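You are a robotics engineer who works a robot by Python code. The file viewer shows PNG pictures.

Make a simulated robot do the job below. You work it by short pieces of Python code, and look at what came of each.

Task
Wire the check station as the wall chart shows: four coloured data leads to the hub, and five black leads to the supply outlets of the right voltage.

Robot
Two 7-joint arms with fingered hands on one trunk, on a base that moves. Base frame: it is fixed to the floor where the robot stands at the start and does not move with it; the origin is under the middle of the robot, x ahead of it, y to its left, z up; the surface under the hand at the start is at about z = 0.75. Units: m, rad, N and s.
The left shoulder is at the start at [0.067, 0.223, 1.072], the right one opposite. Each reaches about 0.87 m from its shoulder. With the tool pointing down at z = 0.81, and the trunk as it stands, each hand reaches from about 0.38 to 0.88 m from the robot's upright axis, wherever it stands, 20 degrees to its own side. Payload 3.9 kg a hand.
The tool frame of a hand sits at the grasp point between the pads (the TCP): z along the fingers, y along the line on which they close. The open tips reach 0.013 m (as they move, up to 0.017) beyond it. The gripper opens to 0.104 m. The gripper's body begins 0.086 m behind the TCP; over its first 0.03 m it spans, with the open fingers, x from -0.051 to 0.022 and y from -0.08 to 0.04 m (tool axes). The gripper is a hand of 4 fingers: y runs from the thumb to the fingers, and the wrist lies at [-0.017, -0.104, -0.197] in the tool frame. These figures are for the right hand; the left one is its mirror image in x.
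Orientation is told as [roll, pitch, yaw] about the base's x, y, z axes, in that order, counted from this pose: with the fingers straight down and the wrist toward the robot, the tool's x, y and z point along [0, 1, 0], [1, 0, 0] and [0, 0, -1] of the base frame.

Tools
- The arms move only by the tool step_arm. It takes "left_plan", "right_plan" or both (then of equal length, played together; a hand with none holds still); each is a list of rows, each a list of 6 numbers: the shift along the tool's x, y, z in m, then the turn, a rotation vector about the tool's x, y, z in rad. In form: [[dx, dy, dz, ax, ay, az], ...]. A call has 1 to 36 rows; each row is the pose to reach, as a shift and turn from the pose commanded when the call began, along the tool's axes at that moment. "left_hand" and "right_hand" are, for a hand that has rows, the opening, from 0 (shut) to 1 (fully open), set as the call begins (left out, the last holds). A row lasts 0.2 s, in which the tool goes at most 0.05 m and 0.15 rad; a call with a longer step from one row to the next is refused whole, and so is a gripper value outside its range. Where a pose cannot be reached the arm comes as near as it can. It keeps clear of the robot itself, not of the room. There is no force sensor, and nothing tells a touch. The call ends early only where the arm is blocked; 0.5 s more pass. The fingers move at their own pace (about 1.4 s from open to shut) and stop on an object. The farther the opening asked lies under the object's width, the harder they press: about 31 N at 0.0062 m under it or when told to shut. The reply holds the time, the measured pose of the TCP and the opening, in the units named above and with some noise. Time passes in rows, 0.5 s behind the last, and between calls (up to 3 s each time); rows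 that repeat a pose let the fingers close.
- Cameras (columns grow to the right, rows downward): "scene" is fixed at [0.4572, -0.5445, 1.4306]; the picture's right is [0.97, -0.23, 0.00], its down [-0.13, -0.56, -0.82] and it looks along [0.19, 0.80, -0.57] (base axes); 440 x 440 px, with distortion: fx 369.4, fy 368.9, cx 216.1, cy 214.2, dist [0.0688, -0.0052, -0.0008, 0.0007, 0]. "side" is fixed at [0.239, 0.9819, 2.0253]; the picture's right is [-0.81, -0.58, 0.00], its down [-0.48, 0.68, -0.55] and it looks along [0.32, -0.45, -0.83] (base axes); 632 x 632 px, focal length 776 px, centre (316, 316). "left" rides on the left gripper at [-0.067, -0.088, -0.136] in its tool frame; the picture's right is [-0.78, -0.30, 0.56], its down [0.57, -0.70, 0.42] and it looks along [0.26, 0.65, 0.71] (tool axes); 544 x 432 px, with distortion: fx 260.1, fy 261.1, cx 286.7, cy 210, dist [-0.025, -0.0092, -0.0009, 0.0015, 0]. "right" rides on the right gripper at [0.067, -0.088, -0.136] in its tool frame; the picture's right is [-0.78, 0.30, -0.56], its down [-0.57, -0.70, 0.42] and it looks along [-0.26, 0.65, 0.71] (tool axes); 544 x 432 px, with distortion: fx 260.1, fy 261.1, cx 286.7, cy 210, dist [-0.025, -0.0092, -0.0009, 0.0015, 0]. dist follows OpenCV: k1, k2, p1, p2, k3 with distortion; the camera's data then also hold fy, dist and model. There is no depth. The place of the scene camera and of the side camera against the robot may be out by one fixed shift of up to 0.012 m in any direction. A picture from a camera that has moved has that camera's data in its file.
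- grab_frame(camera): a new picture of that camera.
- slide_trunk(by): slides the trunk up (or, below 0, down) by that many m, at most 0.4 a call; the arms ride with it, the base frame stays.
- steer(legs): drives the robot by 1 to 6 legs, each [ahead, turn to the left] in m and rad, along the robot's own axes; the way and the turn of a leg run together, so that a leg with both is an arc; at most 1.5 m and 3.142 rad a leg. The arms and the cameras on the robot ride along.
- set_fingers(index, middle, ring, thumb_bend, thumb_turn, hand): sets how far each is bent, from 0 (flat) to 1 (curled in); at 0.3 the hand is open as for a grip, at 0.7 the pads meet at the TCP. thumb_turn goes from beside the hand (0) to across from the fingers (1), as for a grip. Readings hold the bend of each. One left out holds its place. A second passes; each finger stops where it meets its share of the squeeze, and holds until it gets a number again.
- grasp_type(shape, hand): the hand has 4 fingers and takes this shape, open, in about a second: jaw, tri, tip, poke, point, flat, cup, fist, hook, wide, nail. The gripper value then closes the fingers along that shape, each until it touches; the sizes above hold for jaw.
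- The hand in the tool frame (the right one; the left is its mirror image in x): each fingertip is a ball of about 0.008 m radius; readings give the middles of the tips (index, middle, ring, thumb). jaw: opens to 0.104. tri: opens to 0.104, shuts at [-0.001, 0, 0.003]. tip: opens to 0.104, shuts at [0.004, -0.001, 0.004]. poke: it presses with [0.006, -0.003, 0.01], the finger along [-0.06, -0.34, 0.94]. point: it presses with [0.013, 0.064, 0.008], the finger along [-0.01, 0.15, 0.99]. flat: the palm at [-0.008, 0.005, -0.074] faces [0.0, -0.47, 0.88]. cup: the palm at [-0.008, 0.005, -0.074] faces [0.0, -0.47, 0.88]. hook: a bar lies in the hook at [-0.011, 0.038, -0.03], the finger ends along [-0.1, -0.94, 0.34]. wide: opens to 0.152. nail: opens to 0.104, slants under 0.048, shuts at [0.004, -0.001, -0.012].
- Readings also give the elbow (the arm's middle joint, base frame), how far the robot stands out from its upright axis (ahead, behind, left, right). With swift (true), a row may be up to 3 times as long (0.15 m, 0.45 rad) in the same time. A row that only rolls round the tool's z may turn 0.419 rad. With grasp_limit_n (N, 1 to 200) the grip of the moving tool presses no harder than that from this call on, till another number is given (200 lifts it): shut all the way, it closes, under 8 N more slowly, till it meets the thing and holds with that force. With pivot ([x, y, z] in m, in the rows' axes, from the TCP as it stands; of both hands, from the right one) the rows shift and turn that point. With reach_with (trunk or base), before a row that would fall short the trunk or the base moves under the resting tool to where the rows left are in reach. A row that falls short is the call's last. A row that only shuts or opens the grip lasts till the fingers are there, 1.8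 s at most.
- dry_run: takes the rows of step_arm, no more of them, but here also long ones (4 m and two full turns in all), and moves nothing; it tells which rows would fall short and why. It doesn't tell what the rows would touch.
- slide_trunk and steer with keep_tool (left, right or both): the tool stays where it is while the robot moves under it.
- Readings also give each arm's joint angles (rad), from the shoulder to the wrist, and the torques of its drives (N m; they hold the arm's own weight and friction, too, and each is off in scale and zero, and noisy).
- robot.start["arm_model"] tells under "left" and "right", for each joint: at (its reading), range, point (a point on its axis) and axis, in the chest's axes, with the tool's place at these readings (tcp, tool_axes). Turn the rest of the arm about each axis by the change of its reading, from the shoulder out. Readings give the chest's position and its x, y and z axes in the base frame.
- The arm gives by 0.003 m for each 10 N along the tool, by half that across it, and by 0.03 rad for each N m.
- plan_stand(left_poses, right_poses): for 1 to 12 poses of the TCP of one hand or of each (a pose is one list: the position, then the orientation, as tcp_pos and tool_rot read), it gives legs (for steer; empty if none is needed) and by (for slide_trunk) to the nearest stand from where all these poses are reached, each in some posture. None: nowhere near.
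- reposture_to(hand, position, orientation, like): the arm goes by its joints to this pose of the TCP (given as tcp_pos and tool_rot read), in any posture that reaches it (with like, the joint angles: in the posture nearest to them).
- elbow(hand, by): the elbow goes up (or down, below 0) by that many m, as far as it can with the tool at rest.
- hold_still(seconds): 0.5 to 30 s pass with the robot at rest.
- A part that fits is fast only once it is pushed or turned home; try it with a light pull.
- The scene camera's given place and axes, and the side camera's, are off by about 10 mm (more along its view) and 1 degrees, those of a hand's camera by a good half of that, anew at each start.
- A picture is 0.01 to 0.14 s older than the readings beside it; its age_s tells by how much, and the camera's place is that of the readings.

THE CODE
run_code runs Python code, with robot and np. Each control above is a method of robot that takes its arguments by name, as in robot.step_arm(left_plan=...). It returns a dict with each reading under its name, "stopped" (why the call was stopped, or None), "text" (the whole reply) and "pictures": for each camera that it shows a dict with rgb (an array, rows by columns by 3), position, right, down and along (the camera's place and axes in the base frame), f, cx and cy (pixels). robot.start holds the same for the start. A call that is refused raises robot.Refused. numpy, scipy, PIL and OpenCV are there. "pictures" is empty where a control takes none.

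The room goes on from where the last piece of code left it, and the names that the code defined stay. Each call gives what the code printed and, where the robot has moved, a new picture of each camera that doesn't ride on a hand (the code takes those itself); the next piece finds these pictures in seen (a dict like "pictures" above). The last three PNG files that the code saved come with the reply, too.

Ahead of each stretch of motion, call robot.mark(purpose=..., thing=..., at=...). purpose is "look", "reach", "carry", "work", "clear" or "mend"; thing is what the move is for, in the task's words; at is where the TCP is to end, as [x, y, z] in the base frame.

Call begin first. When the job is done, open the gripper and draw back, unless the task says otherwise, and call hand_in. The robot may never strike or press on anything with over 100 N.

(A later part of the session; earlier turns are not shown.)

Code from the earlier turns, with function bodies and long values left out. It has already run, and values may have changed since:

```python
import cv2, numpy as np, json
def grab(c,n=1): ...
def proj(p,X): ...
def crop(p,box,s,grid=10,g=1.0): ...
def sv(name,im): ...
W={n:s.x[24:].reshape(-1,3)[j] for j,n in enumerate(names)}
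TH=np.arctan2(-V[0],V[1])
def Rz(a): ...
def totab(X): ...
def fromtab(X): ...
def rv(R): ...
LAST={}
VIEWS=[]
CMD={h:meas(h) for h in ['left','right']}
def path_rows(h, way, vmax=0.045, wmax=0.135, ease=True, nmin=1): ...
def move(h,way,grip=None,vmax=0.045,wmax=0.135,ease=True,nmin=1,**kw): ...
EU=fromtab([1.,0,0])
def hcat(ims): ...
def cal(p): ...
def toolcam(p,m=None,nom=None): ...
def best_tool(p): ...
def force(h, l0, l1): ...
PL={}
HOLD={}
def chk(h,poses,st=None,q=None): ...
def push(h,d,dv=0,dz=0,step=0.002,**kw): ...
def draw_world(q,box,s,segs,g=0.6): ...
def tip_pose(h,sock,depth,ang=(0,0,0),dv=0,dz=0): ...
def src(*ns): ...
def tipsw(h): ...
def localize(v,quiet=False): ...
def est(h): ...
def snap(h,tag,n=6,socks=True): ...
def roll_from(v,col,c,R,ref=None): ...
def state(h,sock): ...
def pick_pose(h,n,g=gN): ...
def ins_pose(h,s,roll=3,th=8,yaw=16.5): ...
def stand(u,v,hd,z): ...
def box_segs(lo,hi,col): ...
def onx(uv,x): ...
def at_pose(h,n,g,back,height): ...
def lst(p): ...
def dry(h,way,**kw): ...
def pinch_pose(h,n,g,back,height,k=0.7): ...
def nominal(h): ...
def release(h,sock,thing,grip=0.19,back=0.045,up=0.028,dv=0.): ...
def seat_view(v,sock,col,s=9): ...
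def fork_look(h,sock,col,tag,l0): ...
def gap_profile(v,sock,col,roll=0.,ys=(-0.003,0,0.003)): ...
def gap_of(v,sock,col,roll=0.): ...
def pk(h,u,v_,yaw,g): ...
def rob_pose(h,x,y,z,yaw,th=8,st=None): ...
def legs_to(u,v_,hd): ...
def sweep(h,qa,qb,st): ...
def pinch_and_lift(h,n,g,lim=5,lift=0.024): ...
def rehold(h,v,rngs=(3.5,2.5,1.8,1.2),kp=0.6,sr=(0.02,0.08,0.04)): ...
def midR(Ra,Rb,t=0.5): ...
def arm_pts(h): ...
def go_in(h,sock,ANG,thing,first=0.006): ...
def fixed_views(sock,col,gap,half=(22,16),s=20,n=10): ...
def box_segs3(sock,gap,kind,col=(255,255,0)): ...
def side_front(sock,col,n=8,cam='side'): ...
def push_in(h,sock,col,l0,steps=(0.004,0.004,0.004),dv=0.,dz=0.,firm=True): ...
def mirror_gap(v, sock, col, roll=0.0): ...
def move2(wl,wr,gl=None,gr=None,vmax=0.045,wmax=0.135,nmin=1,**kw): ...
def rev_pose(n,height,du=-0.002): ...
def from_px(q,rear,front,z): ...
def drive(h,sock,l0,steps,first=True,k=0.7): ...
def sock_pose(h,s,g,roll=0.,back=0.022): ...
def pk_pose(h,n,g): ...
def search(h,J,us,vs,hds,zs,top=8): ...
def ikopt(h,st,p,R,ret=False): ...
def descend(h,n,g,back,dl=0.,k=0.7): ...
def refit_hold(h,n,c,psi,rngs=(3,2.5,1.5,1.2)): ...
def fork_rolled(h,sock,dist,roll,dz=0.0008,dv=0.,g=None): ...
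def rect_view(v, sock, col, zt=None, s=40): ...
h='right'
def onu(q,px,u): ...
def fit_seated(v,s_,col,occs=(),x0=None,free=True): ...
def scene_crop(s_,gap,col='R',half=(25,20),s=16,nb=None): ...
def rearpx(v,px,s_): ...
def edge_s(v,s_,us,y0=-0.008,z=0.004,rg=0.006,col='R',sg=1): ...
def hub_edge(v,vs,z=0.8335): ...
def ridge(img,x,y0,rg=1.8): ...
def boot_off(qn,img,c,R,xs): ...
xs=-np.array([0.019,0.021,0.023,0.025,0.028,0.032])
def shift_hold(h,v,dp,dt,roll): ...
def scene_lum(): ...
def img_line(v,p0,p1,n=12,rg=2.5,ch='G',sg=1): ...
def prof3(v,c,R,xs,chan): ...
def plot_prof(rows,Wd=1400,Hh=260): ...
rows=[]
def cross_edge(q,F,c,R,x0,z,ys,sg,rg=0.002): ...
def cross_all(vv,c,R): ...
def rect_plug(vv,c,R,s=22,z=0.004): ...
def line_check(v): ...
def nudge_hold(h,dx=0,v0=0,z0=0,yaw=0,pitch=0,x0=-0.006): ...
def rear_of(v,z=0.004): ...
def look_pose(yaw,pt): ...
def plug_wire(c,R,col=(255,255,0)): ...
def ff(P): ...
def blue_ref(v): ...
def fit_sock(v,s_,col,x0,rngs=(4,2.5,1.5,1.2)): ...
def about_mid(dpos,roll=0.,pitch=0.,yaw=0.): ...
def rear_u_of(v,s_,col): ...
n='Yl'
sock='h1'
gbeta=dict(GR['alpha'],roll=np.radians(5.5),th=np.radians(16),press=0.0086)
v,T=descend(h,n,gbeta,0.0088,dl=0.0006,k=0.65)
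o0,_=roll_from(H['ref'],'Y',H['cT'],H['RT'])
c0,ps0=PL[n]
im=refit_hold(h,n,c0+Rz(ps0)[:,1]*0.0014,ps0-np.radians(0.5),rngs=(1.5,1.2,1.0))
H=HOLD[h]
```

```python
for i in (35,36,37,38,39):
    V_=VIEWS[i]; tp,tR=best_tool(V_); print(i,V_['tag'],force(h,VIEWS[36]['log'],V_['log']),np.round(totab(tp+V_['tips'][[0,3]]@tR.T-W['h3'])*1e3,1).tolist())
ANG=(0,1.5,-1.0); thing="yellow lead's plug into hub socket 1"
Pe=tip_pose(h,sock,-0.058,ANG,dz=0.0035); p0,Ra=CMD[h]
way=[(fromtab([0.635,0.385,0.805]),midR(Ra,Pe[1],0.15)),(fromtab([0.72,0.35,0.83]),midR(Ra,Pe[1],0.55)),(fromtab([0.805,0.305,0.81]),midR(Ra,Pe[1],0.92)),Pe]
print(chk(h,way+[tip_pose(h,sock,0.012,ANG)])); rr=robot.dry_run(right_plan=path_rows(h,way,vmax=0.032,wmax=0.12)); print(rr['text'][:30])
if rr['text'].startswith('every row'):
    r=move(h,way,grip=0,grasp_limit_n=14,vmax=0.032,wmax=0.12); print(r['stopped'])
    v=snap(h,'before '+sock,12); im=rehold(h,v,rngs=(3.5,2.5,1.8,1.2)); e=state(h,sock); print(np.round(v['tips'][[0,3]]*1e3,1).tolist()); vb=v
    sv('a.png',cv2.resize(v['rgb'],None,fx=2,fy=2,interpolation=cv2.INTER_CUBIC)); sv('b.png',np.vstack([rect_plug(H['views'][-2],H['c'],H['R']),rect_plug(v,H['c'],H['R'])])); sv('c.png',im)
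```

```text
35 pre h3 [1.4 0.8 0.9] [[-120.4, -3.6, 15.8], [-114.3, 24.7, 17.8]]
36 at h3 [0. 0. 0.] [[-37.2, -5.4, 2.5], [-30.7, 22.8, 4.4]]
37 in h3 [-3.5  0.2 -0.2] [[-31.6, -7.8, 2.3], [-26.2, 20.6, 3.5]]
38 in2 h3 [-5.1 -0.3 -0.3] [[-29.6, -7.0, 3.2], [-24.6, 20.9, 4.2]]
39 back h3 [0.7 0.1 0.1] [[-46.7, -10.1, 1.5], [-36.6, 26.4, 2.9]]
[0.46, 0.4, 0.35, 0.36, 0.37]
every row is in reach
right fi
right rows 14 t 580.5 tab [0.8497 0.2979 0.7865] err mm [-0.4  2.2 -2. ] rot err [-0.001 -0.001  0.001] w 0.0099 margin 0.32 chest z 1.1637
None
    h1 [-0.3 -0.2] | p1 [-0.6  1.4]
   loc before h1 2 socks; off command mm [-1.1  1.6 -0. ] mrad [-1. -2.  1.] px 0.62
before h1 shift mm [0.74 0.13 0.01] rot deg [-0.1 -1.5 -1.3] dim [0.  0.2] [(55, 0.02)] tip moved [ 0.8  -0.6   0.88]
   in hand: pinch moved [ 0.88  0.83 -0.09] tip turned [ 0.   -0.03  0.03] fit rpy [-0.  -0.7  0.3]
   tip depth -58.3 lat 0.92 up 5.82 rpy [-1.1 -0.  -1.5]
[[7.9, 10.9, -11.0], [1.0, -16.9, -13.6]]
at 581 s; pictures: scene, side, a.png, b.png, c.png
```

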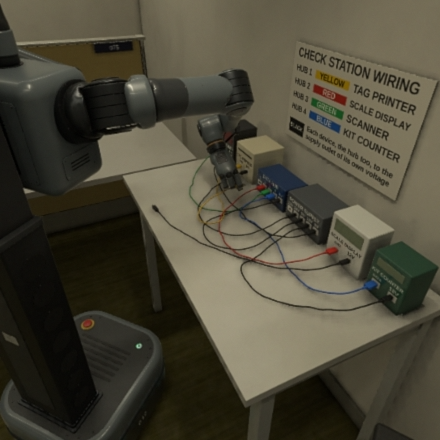

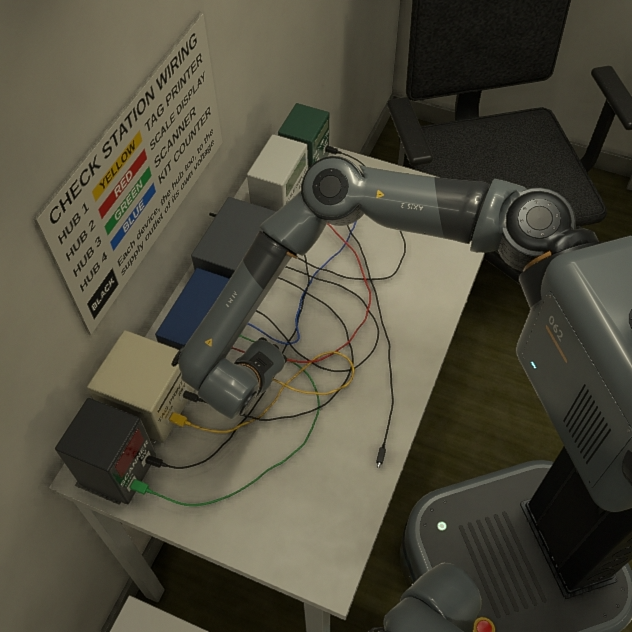

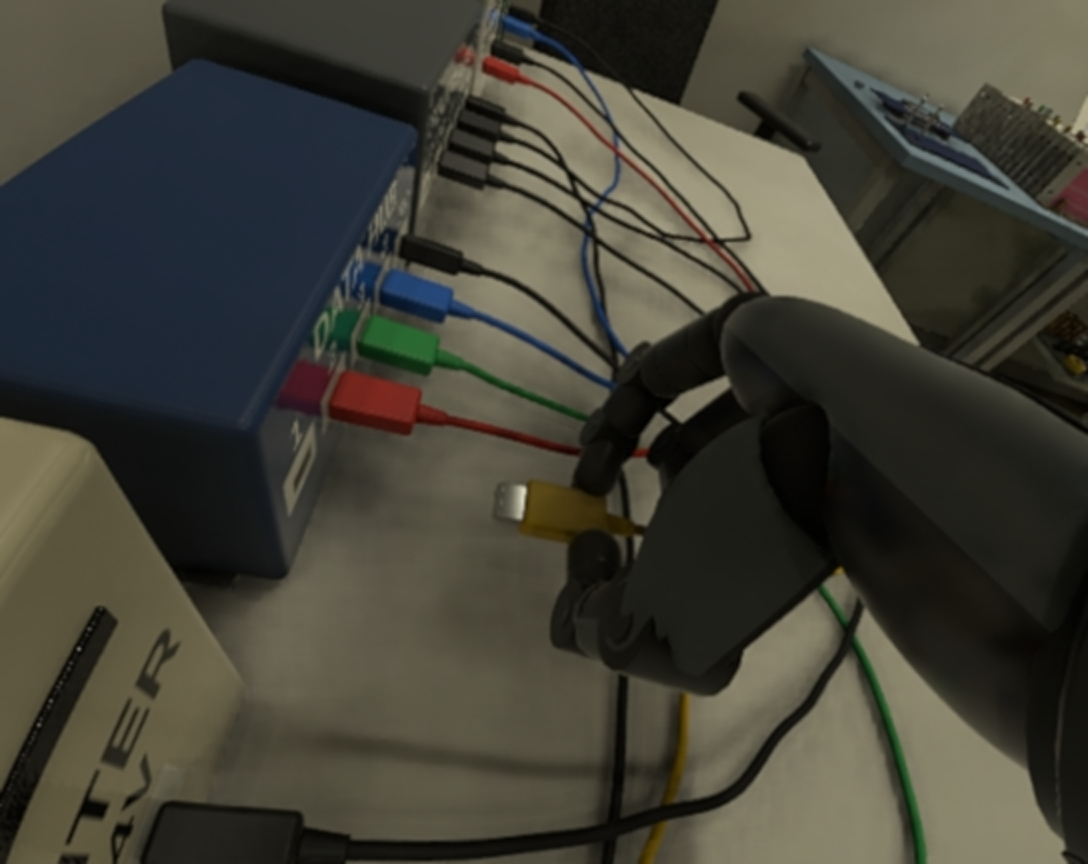

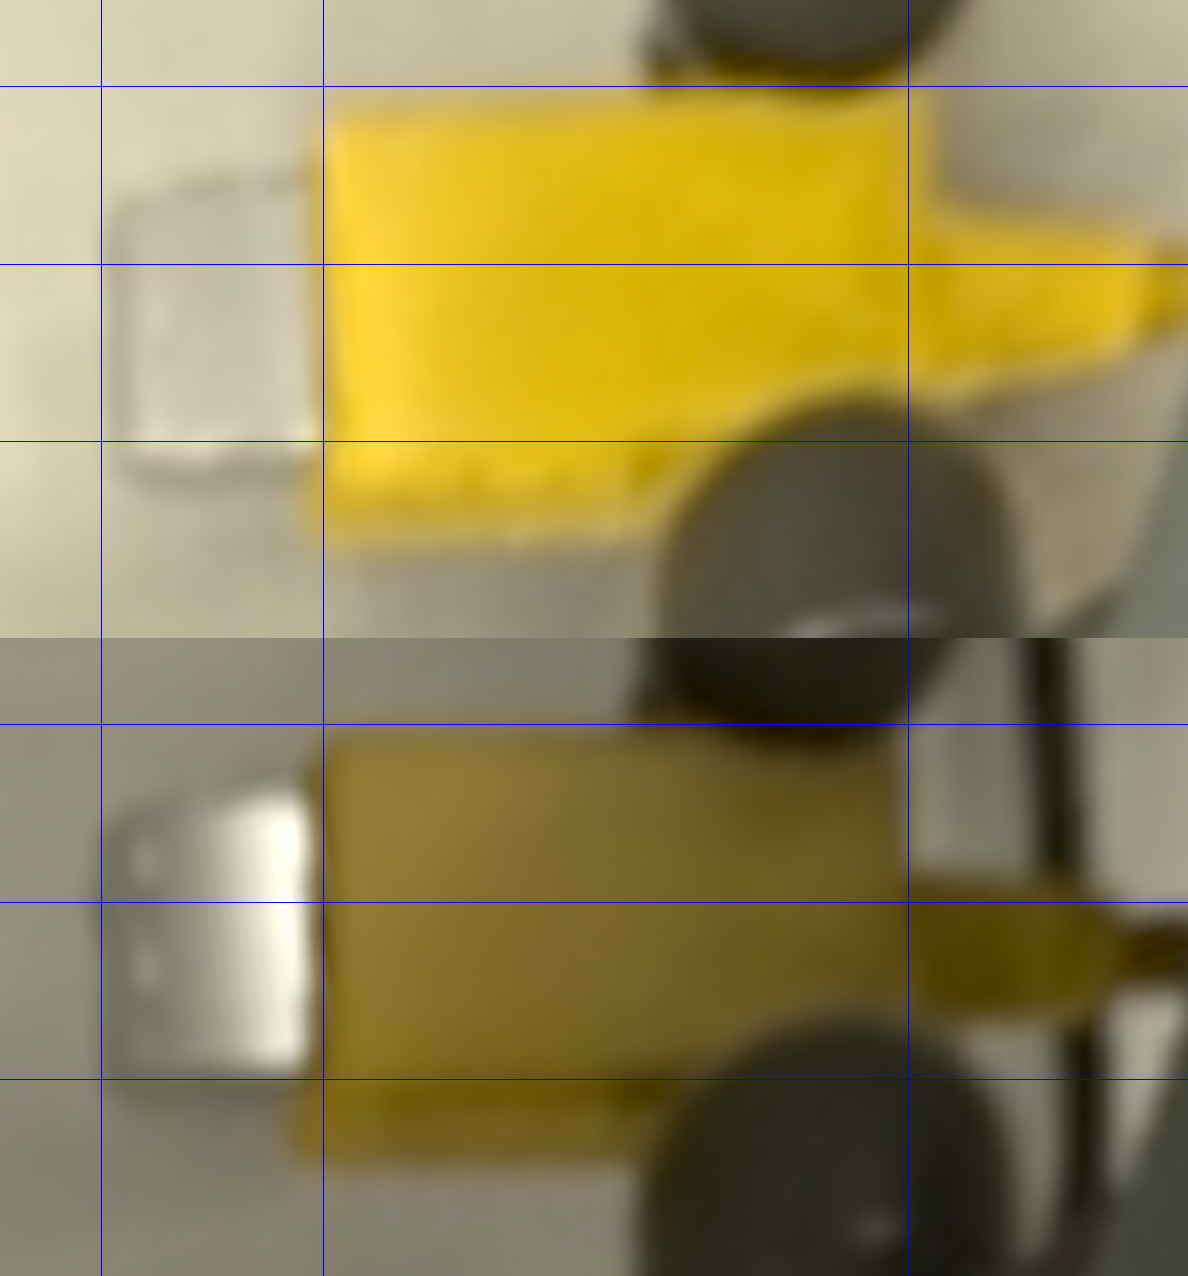

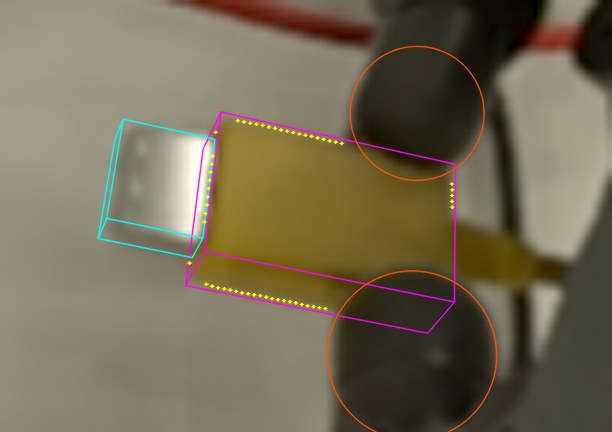

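```python
v['obs'].pop('p1',None); localize(v); e=state(h,sock); print('blue',blue_ref(v))
def cross_Y(vv,c,R):
    tc=toolcam(vv); F=vv['flt']; B=F[...,2]; Yl_=np.log(F[...,0]+5)-np.log(F[...,2]+5); G=F[...,1]
    print(vv['tag'],'front B',[float(x) for x in cross_edge(tc,B,c,R,0.0135,0.004,np.linspace(-0.004,0.005,14),1)],'front col',[float(x) for x in cross_edge(tc,Yl_,c,R,0.0135,0.004,np.linspace(-0.005,0.006,14),-1)],
      'rear',[float(x) for x in cross_edge(tc,B,c,R,-0.0133,0.004,np.linspace(-0.0062,-0.002,8),-1)],'tip',[float(x) for x in cross_edge(tc,G,c,R,0.0234,0.0,np.linspace(-0.004,0.004,12),1)])
cross_Y(H['ref'],H['cT'],H['RT']); cross_Y(v,H['c'],H['R'])
tp,tR=est(h); c=tp+tR@H['c']; R=tR@H['R']
rows=[(prof3(v,c,R,np.linspace(0.003,0.010,8),0),'yellow'),(prof3(v,W['h2']-EU*0.0137,Rz(TH),np.linspace(-0.006,0.006,8),0),'red')]
for (ys,P,yb,a),t in rows:
    gB=np.gradient(P[2]); gL=np.gradient(P.mean(0)); pick=lambda g,y0,sg,rg=0.003: ys[np.argmax(np.where(abs(ys-y0)<rg,sg*g,-9))]*1e3
    e1,e2,e3=pick(gB,-0.0075,-1),pick(gL,0.008,-1),pick(gB,yb,1); print(t,'view %.1f'%a,np.round([e1+8.05,e2-8.05,e3-yb*1e3],2),'top %.2f side %.2f total %.2f'%(e2-e1-16.1,e3-e2-(yb*1e3-8.05),e3-e1-yb*1e3-8.05))
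sv('a.png',plot_prof(rows))
pn=grab('scene',60); qn=cal(dict(pn,cam='scene',hand=None)); u_=proj(qn,c)[0].astype(int); bx=(u_[0]-16,u_[1]-10,u_[0]+14,u_[1]+9)
sv('b.png',np.vstack([crop(qn,bx,36,5,0.6),draw_world(qn,bx,36,plug_wire(c,R)+[(c-R[:,0]*0.0133,c-R[:,0]*0.045,(0,255,255))])]))
print('boot',[(a,float(b),c_) for a,b,c_ in boot_off(qn,pn['flt'][...,2],c,R,xs)],[(a,float(b),c_) for a,b,c_ in boot_off(qn,pn['flt'].mean(2),c,R,xs)])
print(np.round((v['tips'][[0,3]]-H['c'])@H['R']*1e3,1))
```

```text
loc before h1 1 socks; off command mm [-1.   1.3 -0.8] mrad [-1. -2.  1.] px 0.04
   tip depth -58.1 lat 0.68 up 5.09 rpy [-1.   0.  -1.5]
blue 8.9
pinch Yl front B [14.72, 0.4, 0.06] front col [14.39, 1.1, 0.06] rear [-12.96, -19.6, 0.66] tip [23.82, -1.4, 0.09]
before h1 front B [14.09, 0.2, 0.05] front col [13.57, 1.0, 0.09] rear [-13.24, 2.1, 0.03] tip [23.27, 2.5, 0.12]
yellow view 30.5 [ 0.1  -0.15 -0.11] top -0.25 side 0.04 total -0.21
red view 38.8 [-0.2  -0.05 -0.64] top 0.15 side -0.59 total -0.44
boot [(-19, -0.1, 24), (-21, -0.2, 24), (-23, -0.4, 24), (-25, -0.7, 25), (-28, -0.7, 27), (-32, -0.7, 23)] [(-19, -0.1, 24), (-21, -0.2, 25), (-23, -0.4, 25), (-25, -0.6, 26), (-28, -0.7, 28), (-32, -0.6, 24)]
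[[ -8.2 -12.8   5.8]
 [ -8.6  16.    5.5]]
at 581 s; pictures: a.png, b.png
```

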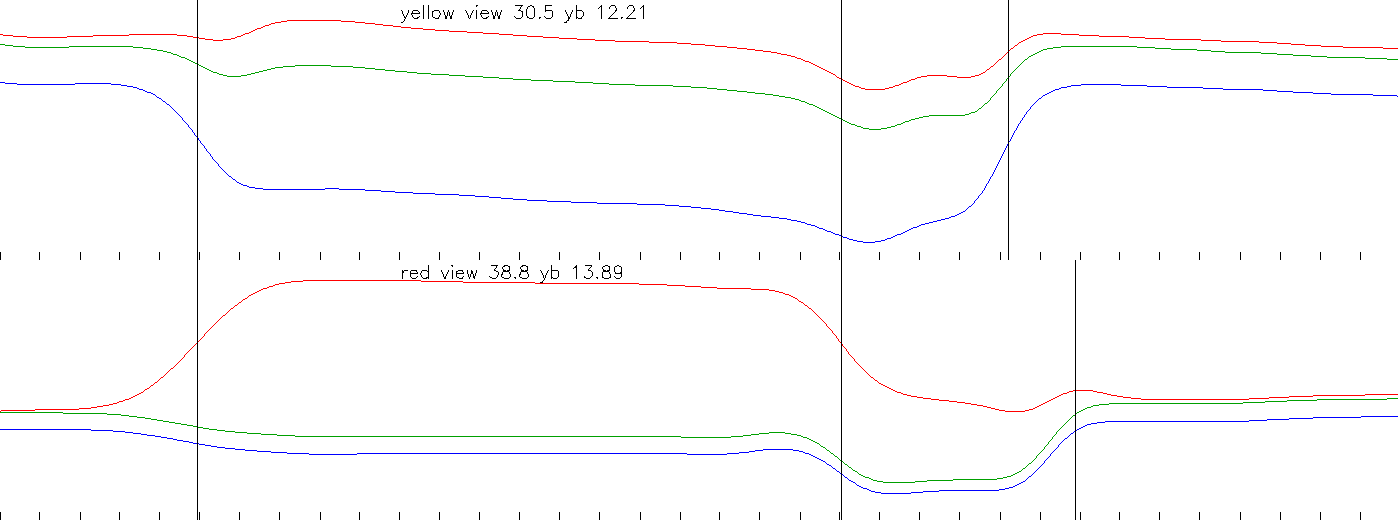

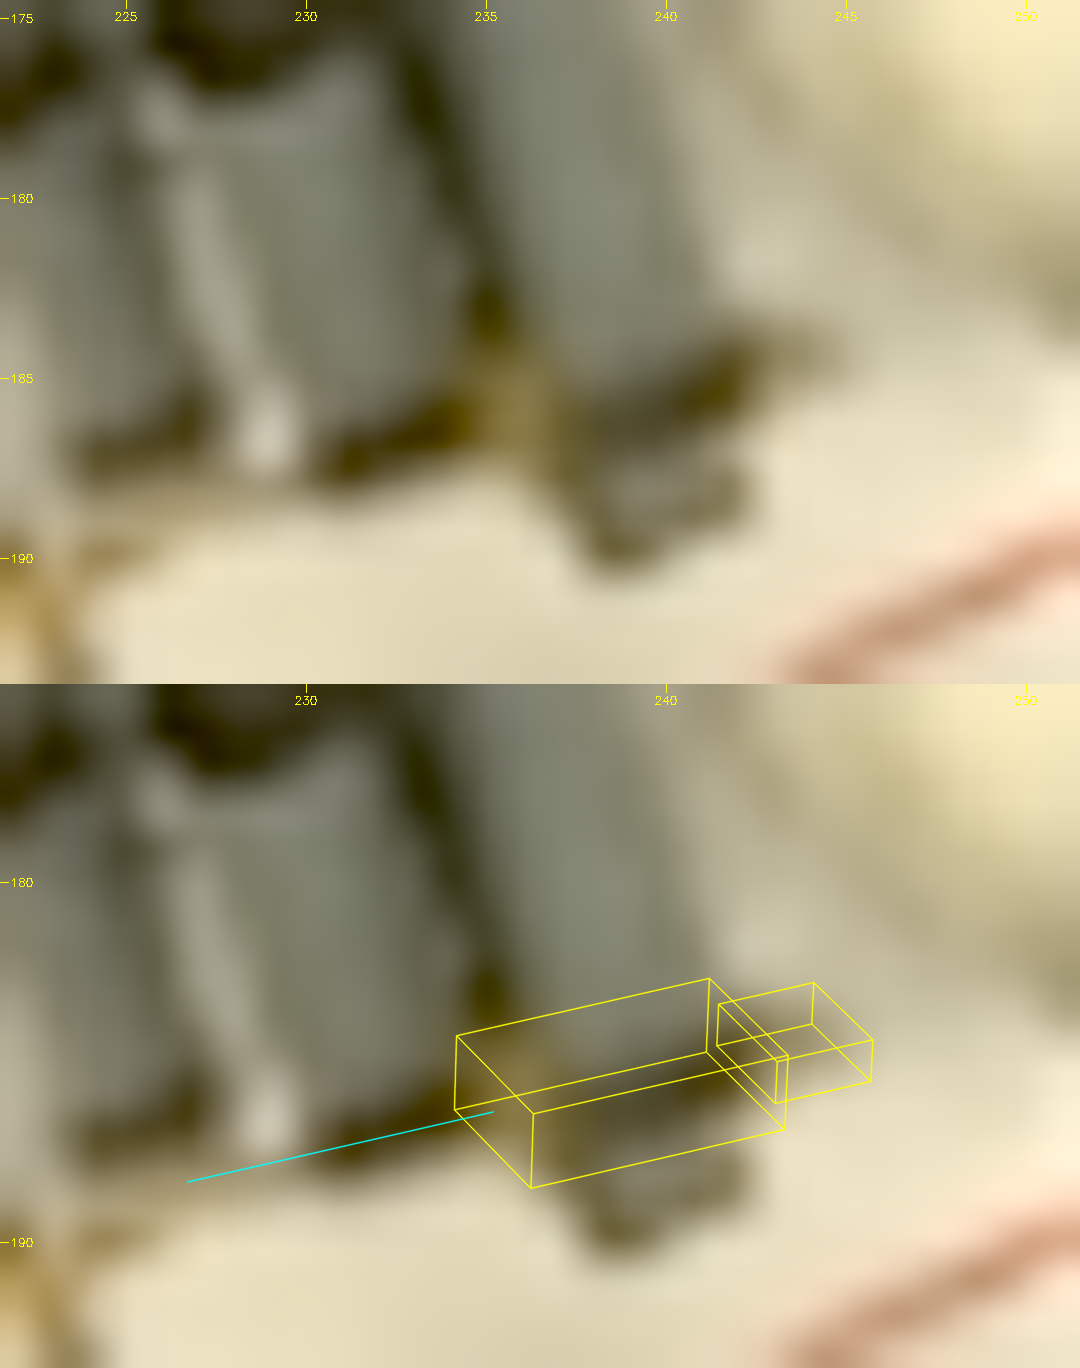

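```python
ANG=(-2,3.3,-1.5); OFFW=fromtab([-0.0015,0.0012,-0.0009]); ROFF=fromtab([-0.003,0.001,0.003])
A1=ff(tip_pose(h,sock,-0.024,ANG,dz=0.0005)); A2=ff(tip_pose(h,sock,-0.0045,ANG,dz=0.0012-0.0008)); print(chk(h,[A1,A2]))
move(h,[A1,A2],vmax=0.016,wmax=0.1)
v=snap(h,'at '+sock,15,socks=False); e=state(h,sock); vat=v; l0=LAST; print('blue',blue_ref(v),np.round((tipsw(h)-totab(W[sock]))*1e3,1).tolist())
def red_ref(v): return np.median([b for a,b,c_ in edge_s(v,'h2',[-0.020,-0.021,-0.022,-0.023],y0=-0.008,rg=0.003)])
print('red',red_ref(v),red_ref(vb))
sv('a.png',np.vstack([rect_plug(vb,H['c'],H['R']),rect_plug(v,H['c'],H['R'])])); sv('b.png',crop(v,(220,160,340,300),7,10,0.6))
```

```text
[0.34, 0.34]
right rows 5 t 582.0 tab [0.9025 0.2974 0.7855] err mm [-1.3  1.8 -0.7] rot err [-0.002  0.007  0.001] w 0.0099 margin 0.32 chest z 1.1637
   loc at h1 0 socks; off command mm [-2.1  1.3 -0.4] mrad [-1.  5.  3.] px 
   tip depth -5.1 lat 0.25 up 1.05 rpy [-1.4  3.6 -2. ]
blue 7.5 [[-36.7, -11.3, 9.1], [-36.1, 17.5, 8.1]]
red -8.6 -7.875
at 582 s; pictures: scene, side, a.png, b.png
```

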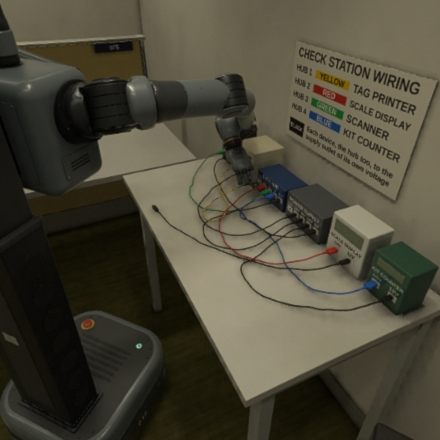

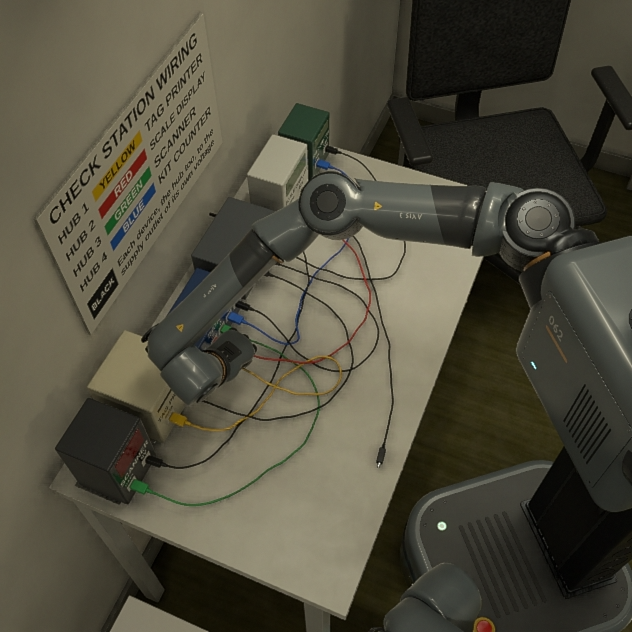

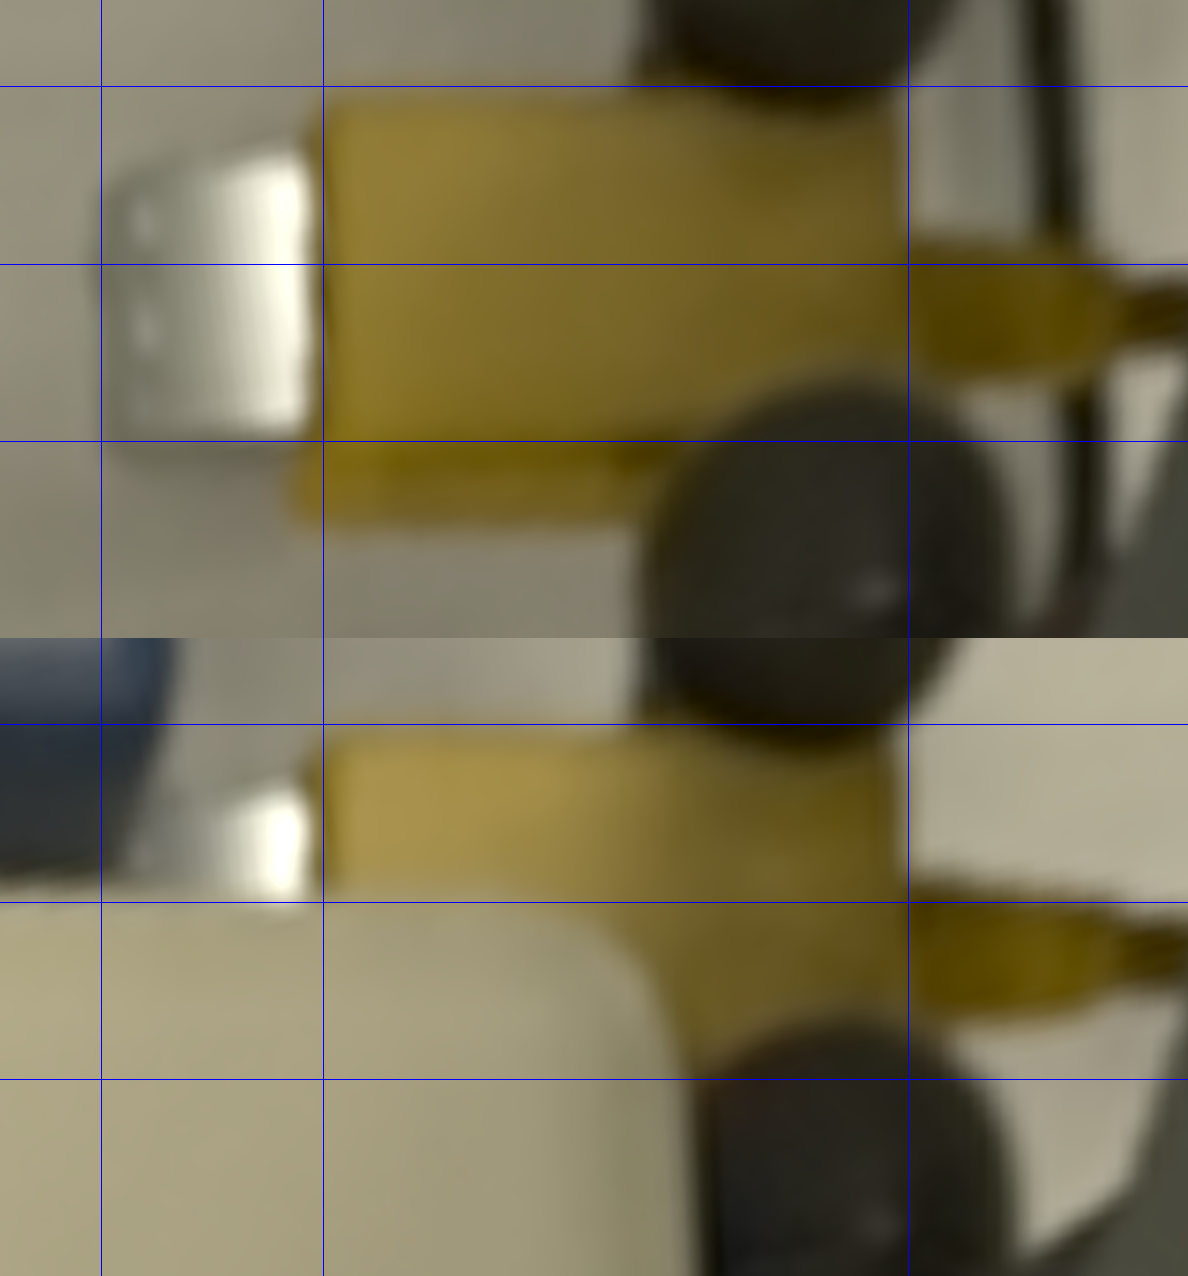

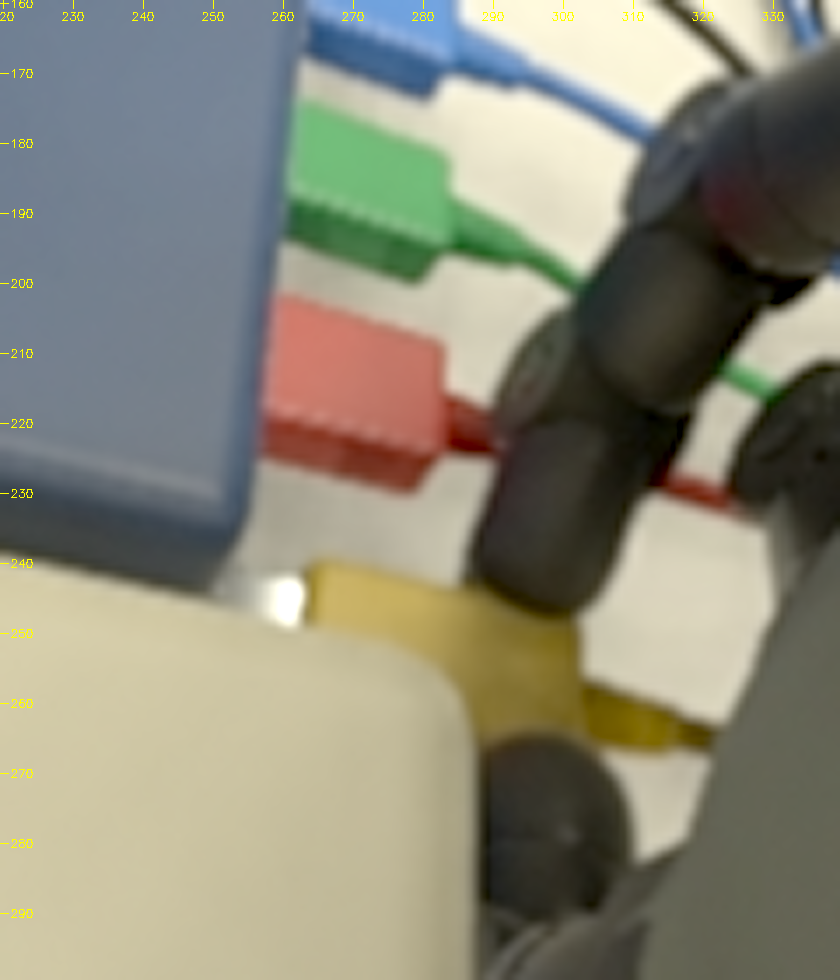

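```python
robot.mark(purpose='work',thing=thing,at=lst(CMD[h][0]+EU*0.019))
push(h,0.0095,dv=-0.0001,dz=0.0002,step=0.0024)
def rep(tag='in '):
    v=snap(h,tag+sock,10,socks=False); F_=force(h,l0,LAST); print('   F',F_,'tips tool',np.round(v['tips'][[0,3]]*1e3,1).tolist(),'red %.2f blue %.2f'%(red_ref(v),blue_ref(v)),np.round((tipsw(h)-totab(W[sock]))*1e3,1).tolist()); e=state(h,sock); return v,F_,e
v1,F_,e=rep()
sv('a.png',hcat([crop(vv,(255,195,335,290),9,10,0.6) for vv in (vat,v1)]))
```

```text
right rows 4 t 583.3 tab [0.9098 0.2976 0.7854] err mm [-3.6  2.2 -1. ] rot err [-0.002  0.007  0.001] w 0.0107 margin 0.32 chest z 1.1606
   loc in h1 0 socks; off command mm [-3.1  2.6 -1.5] mrad [-1.  5.  2.] px 
   F [-3.7 -0.6  0.6] tips tool [[7.9, 10.9, -11.0], [0.6, -16.7, -13.3]] red -6.32 blue 10.40 [[-28.2, -10.1, 8.2], [-28.0, 18.5, 6.8]]
   tip depth 3.4 lat 1.39 up 0.15 rpy [-1.4  3.5 -2.1]
at 583 s; pictures: scene, side, a.png
```

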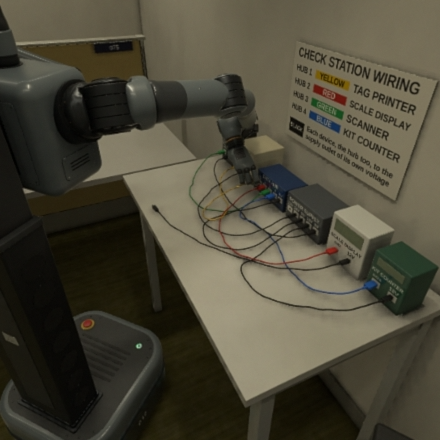

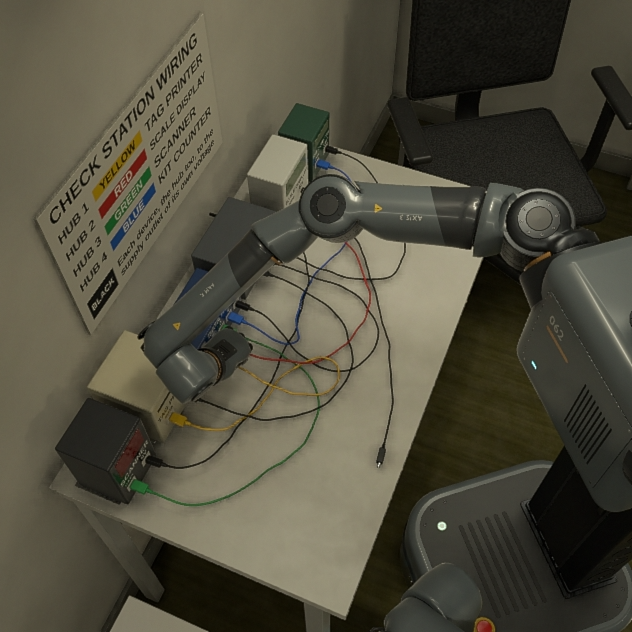

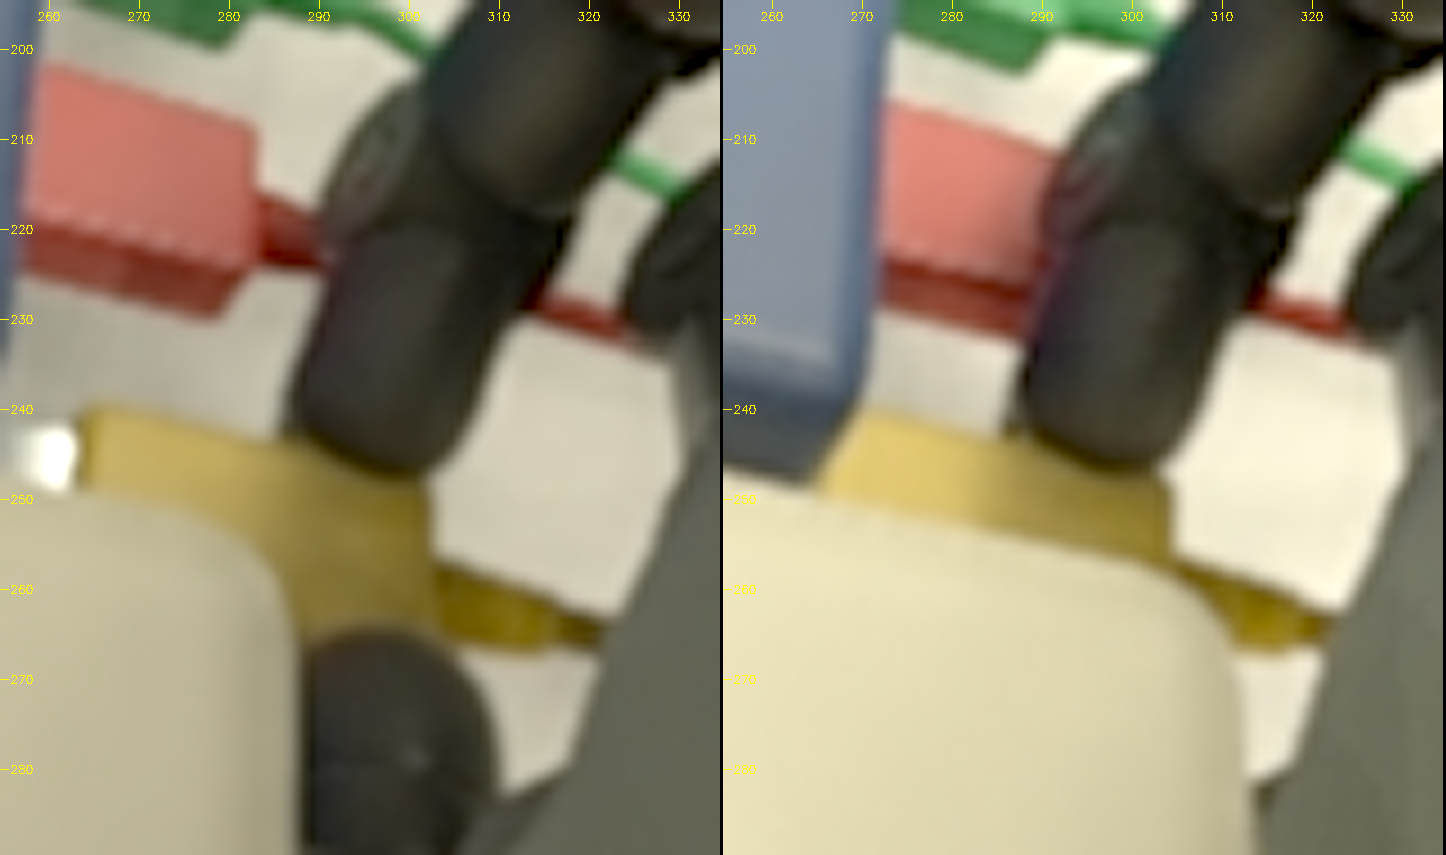

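```python
push(h,0.004,step=0.0021,grip=0,grasp_limit_n=30)
v2,F_,e=rep()
def rear_px(v): return np.round(img_line(v,(305,250.5),(305,254),5,sg=-1,rg=5,ch='L').mean(0),2)
print([rear_px(x).tolist() for x in (vat,v1,v2)],[rearpx(x,rear_px(x),sock).tolist() for x in (vat,v1,v2)])
sv('a.png',hcat([crop(vv,(255,195,335,290),9,10,0.6) for vv in (v1,v2)]))
```

```text
right rows 2 t 584.0 tab [0.9123 0.2969 0.786 ] err mm [-5.1  1.4 -0.4] rot err [-0.002  0.007  0.001] w 0.0082 margin 0.32 chest z 1.1604
   loc in h1 0 socks; off command mm [-4.7  1.5 -0.8] mrad [-1.  4.  2.] px 
   F [-7.   0.3  1.2] tips tool [[8.0, 11.5, -9.6], [-0.2, -14.7, -12.6]] red -7.82 blue 8.60 [[-25.6, -12.0, 7.6], [-26.7, 15.6, 6.8]]
   tip depth 5.8 lat 0.27 up 0.90 rpy [-1.4  3.5 -2. ]
[[302.9, 252.25], [304.85, 252.25], [306.33, 252.25]] [[-43.2, -4.9, 4.0], [-35.7, -3.5, 4.0], [-34.7, -5.4, 4.0]]
at 584 s; pictures: scene, side, a.png
```

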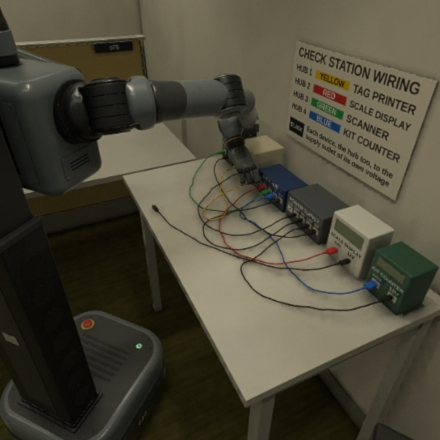

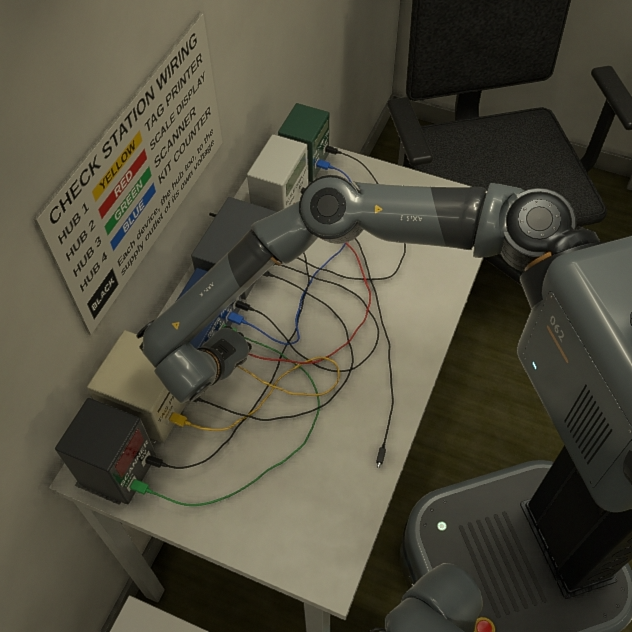

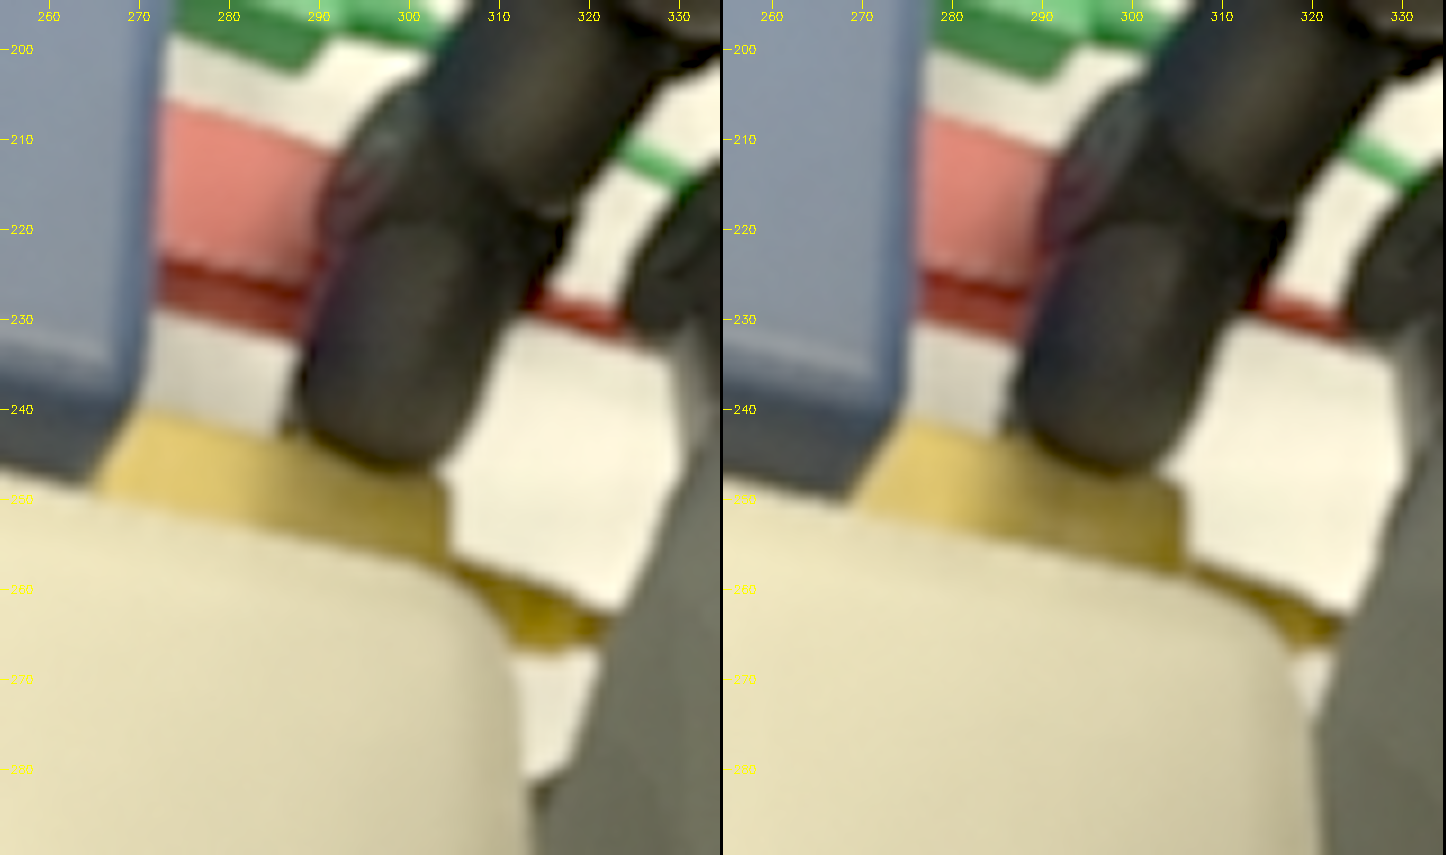

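```python
vs=[v2]
for k in range(2):
    push(h,0.004,dv=float(np.clip(-0.4*e[1],-0.0005,0.0005)),dz=float(np.clip(-0.6*e[2],-0.0006,0.0006)),step=0.0021)
    v2,F_,e=rep(); vs.append(v2); print(rear_px(v2),rearpx(v2,rear_px(v2),sock))
    if F_[0]<-11.5: break
sv('a.png',hcat([crop(vv,(260,195,335,280),7,10,0.6) for vv in vs]))
```

```text
right rows 2 t 584.7 tab [0.9151 0.2974 0.7855] err mm [-6.3  2.1 -0.3] rot err [-0.001  0.004  0.004] w 0.0078 margin 0.32 chest z 1.1604
   loc in h1 0 socks; off command mm [-6.2  2.4 -0.8] mrad [-1.  5.  4.] px 
   F [-9.8 -0.3  2.2] tips tool [[8.0, 11.5, -9.6], [-2.0, -14.5, -14.9]] red -7.50 blue 9.50 [[-23.0, -11.2, 7.0], [-26.4, 16.9, 8.0]]
   tip depth 8.4 lat 1.15 up 0.25 rpy [-1.4  3.5 -1.9]
[308.33 252.25] [-33.4  -4.5   4. ]
right rows 2 t 585.2 tab [0.918  0.2974 0.7857] err mm [-7.3  2.5  0. ] rot err [-0.001  0.005  0.004] w 0.0075 margin 0.32 chest z 1.1599
   loc in h1 0 socks; off command mm [-7.9  2.5 -0.8] mrad [-1.  6.  4.] px 
   F [-12.6  -0.1   2.2] tips tool [[8.0, 11.5, -9.6], [-2.8, -13.3, -13.8]] red -9.53 blue 9.60 [[-20.7, -11.5, 6.8], [-25.0, 15.5, 6.7]]
   tip depth 10.7 lat 0.84 up 0.09 rpy [-1.4  3.6 -1.9]
[309.64 252.25] [-32.  -5.   4.]
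at 585 s; pictures: scene, side, a.png
```

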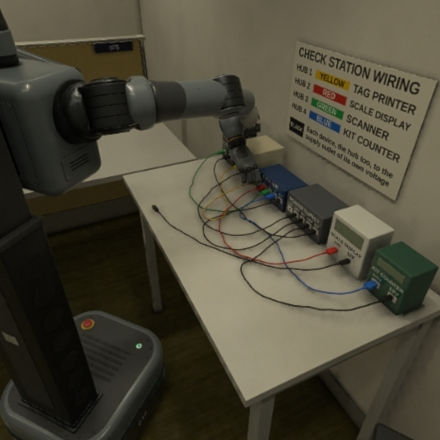

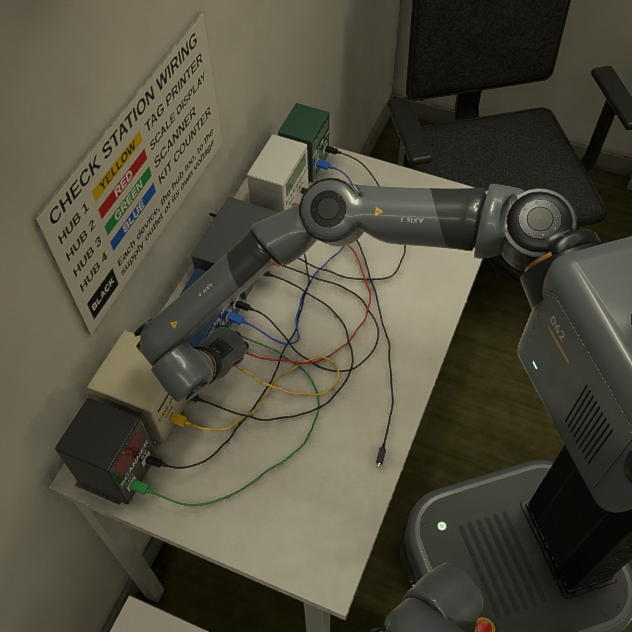

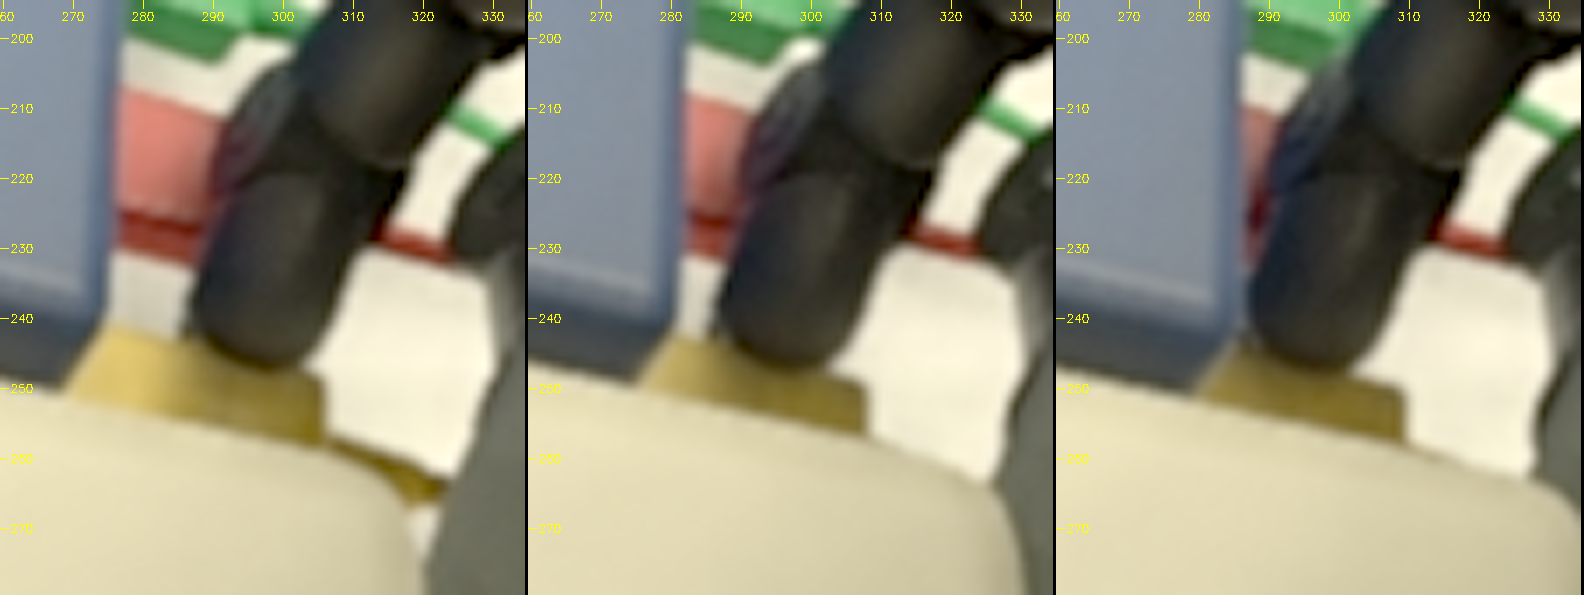

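```python
vs=[v2]
push(h,0.004,dv=-0.0004,dz=-0.0002,step=0.0021)
v2,F_,e=rep(); vs.append(v2)
def rear_px(v,x=310): return np.round(img_line(v,(x,252),(x,255),5,sg=-1,rg=5,ch='L').mean(0),2)
print(rear_px(v2),rearpx(v2,rear_px(v2),sock))
sv('a.png',hcat([crop(vv,(260,195,335,280),8,10,0.6) for vv in vs]))
```

```text
right rows 2 t 586.1 tab [0.9214 0.2977 0.7853] err mm [-7.9  3.2 -0.2] rot err [-0.003  0.007  0.003] w 0.0073 margin 0.32 chest z 1.1599
   loc in h1 0 socks; off command mm [-8.1  2.8 -0.5] mrad [-2.  6.  4.] px 
   F [-15.8  -0.2   1.8] tips tool [[8.0, 11.5, -9.6], [-2.8, -13.3, -13.8]] red -10.70 blue 9.25 [[-17.0, -11.6, 6.9], [-21.2, 15.5, 6.8]]
   tip depth 14.4 lat 0.76 up 0.14 rpy [-1.4  3.6 -2. ]
[309.71 253.5 ] [-28.3  -4.1   4. ]
at 586 s; pictures: scene, side, a.png
```

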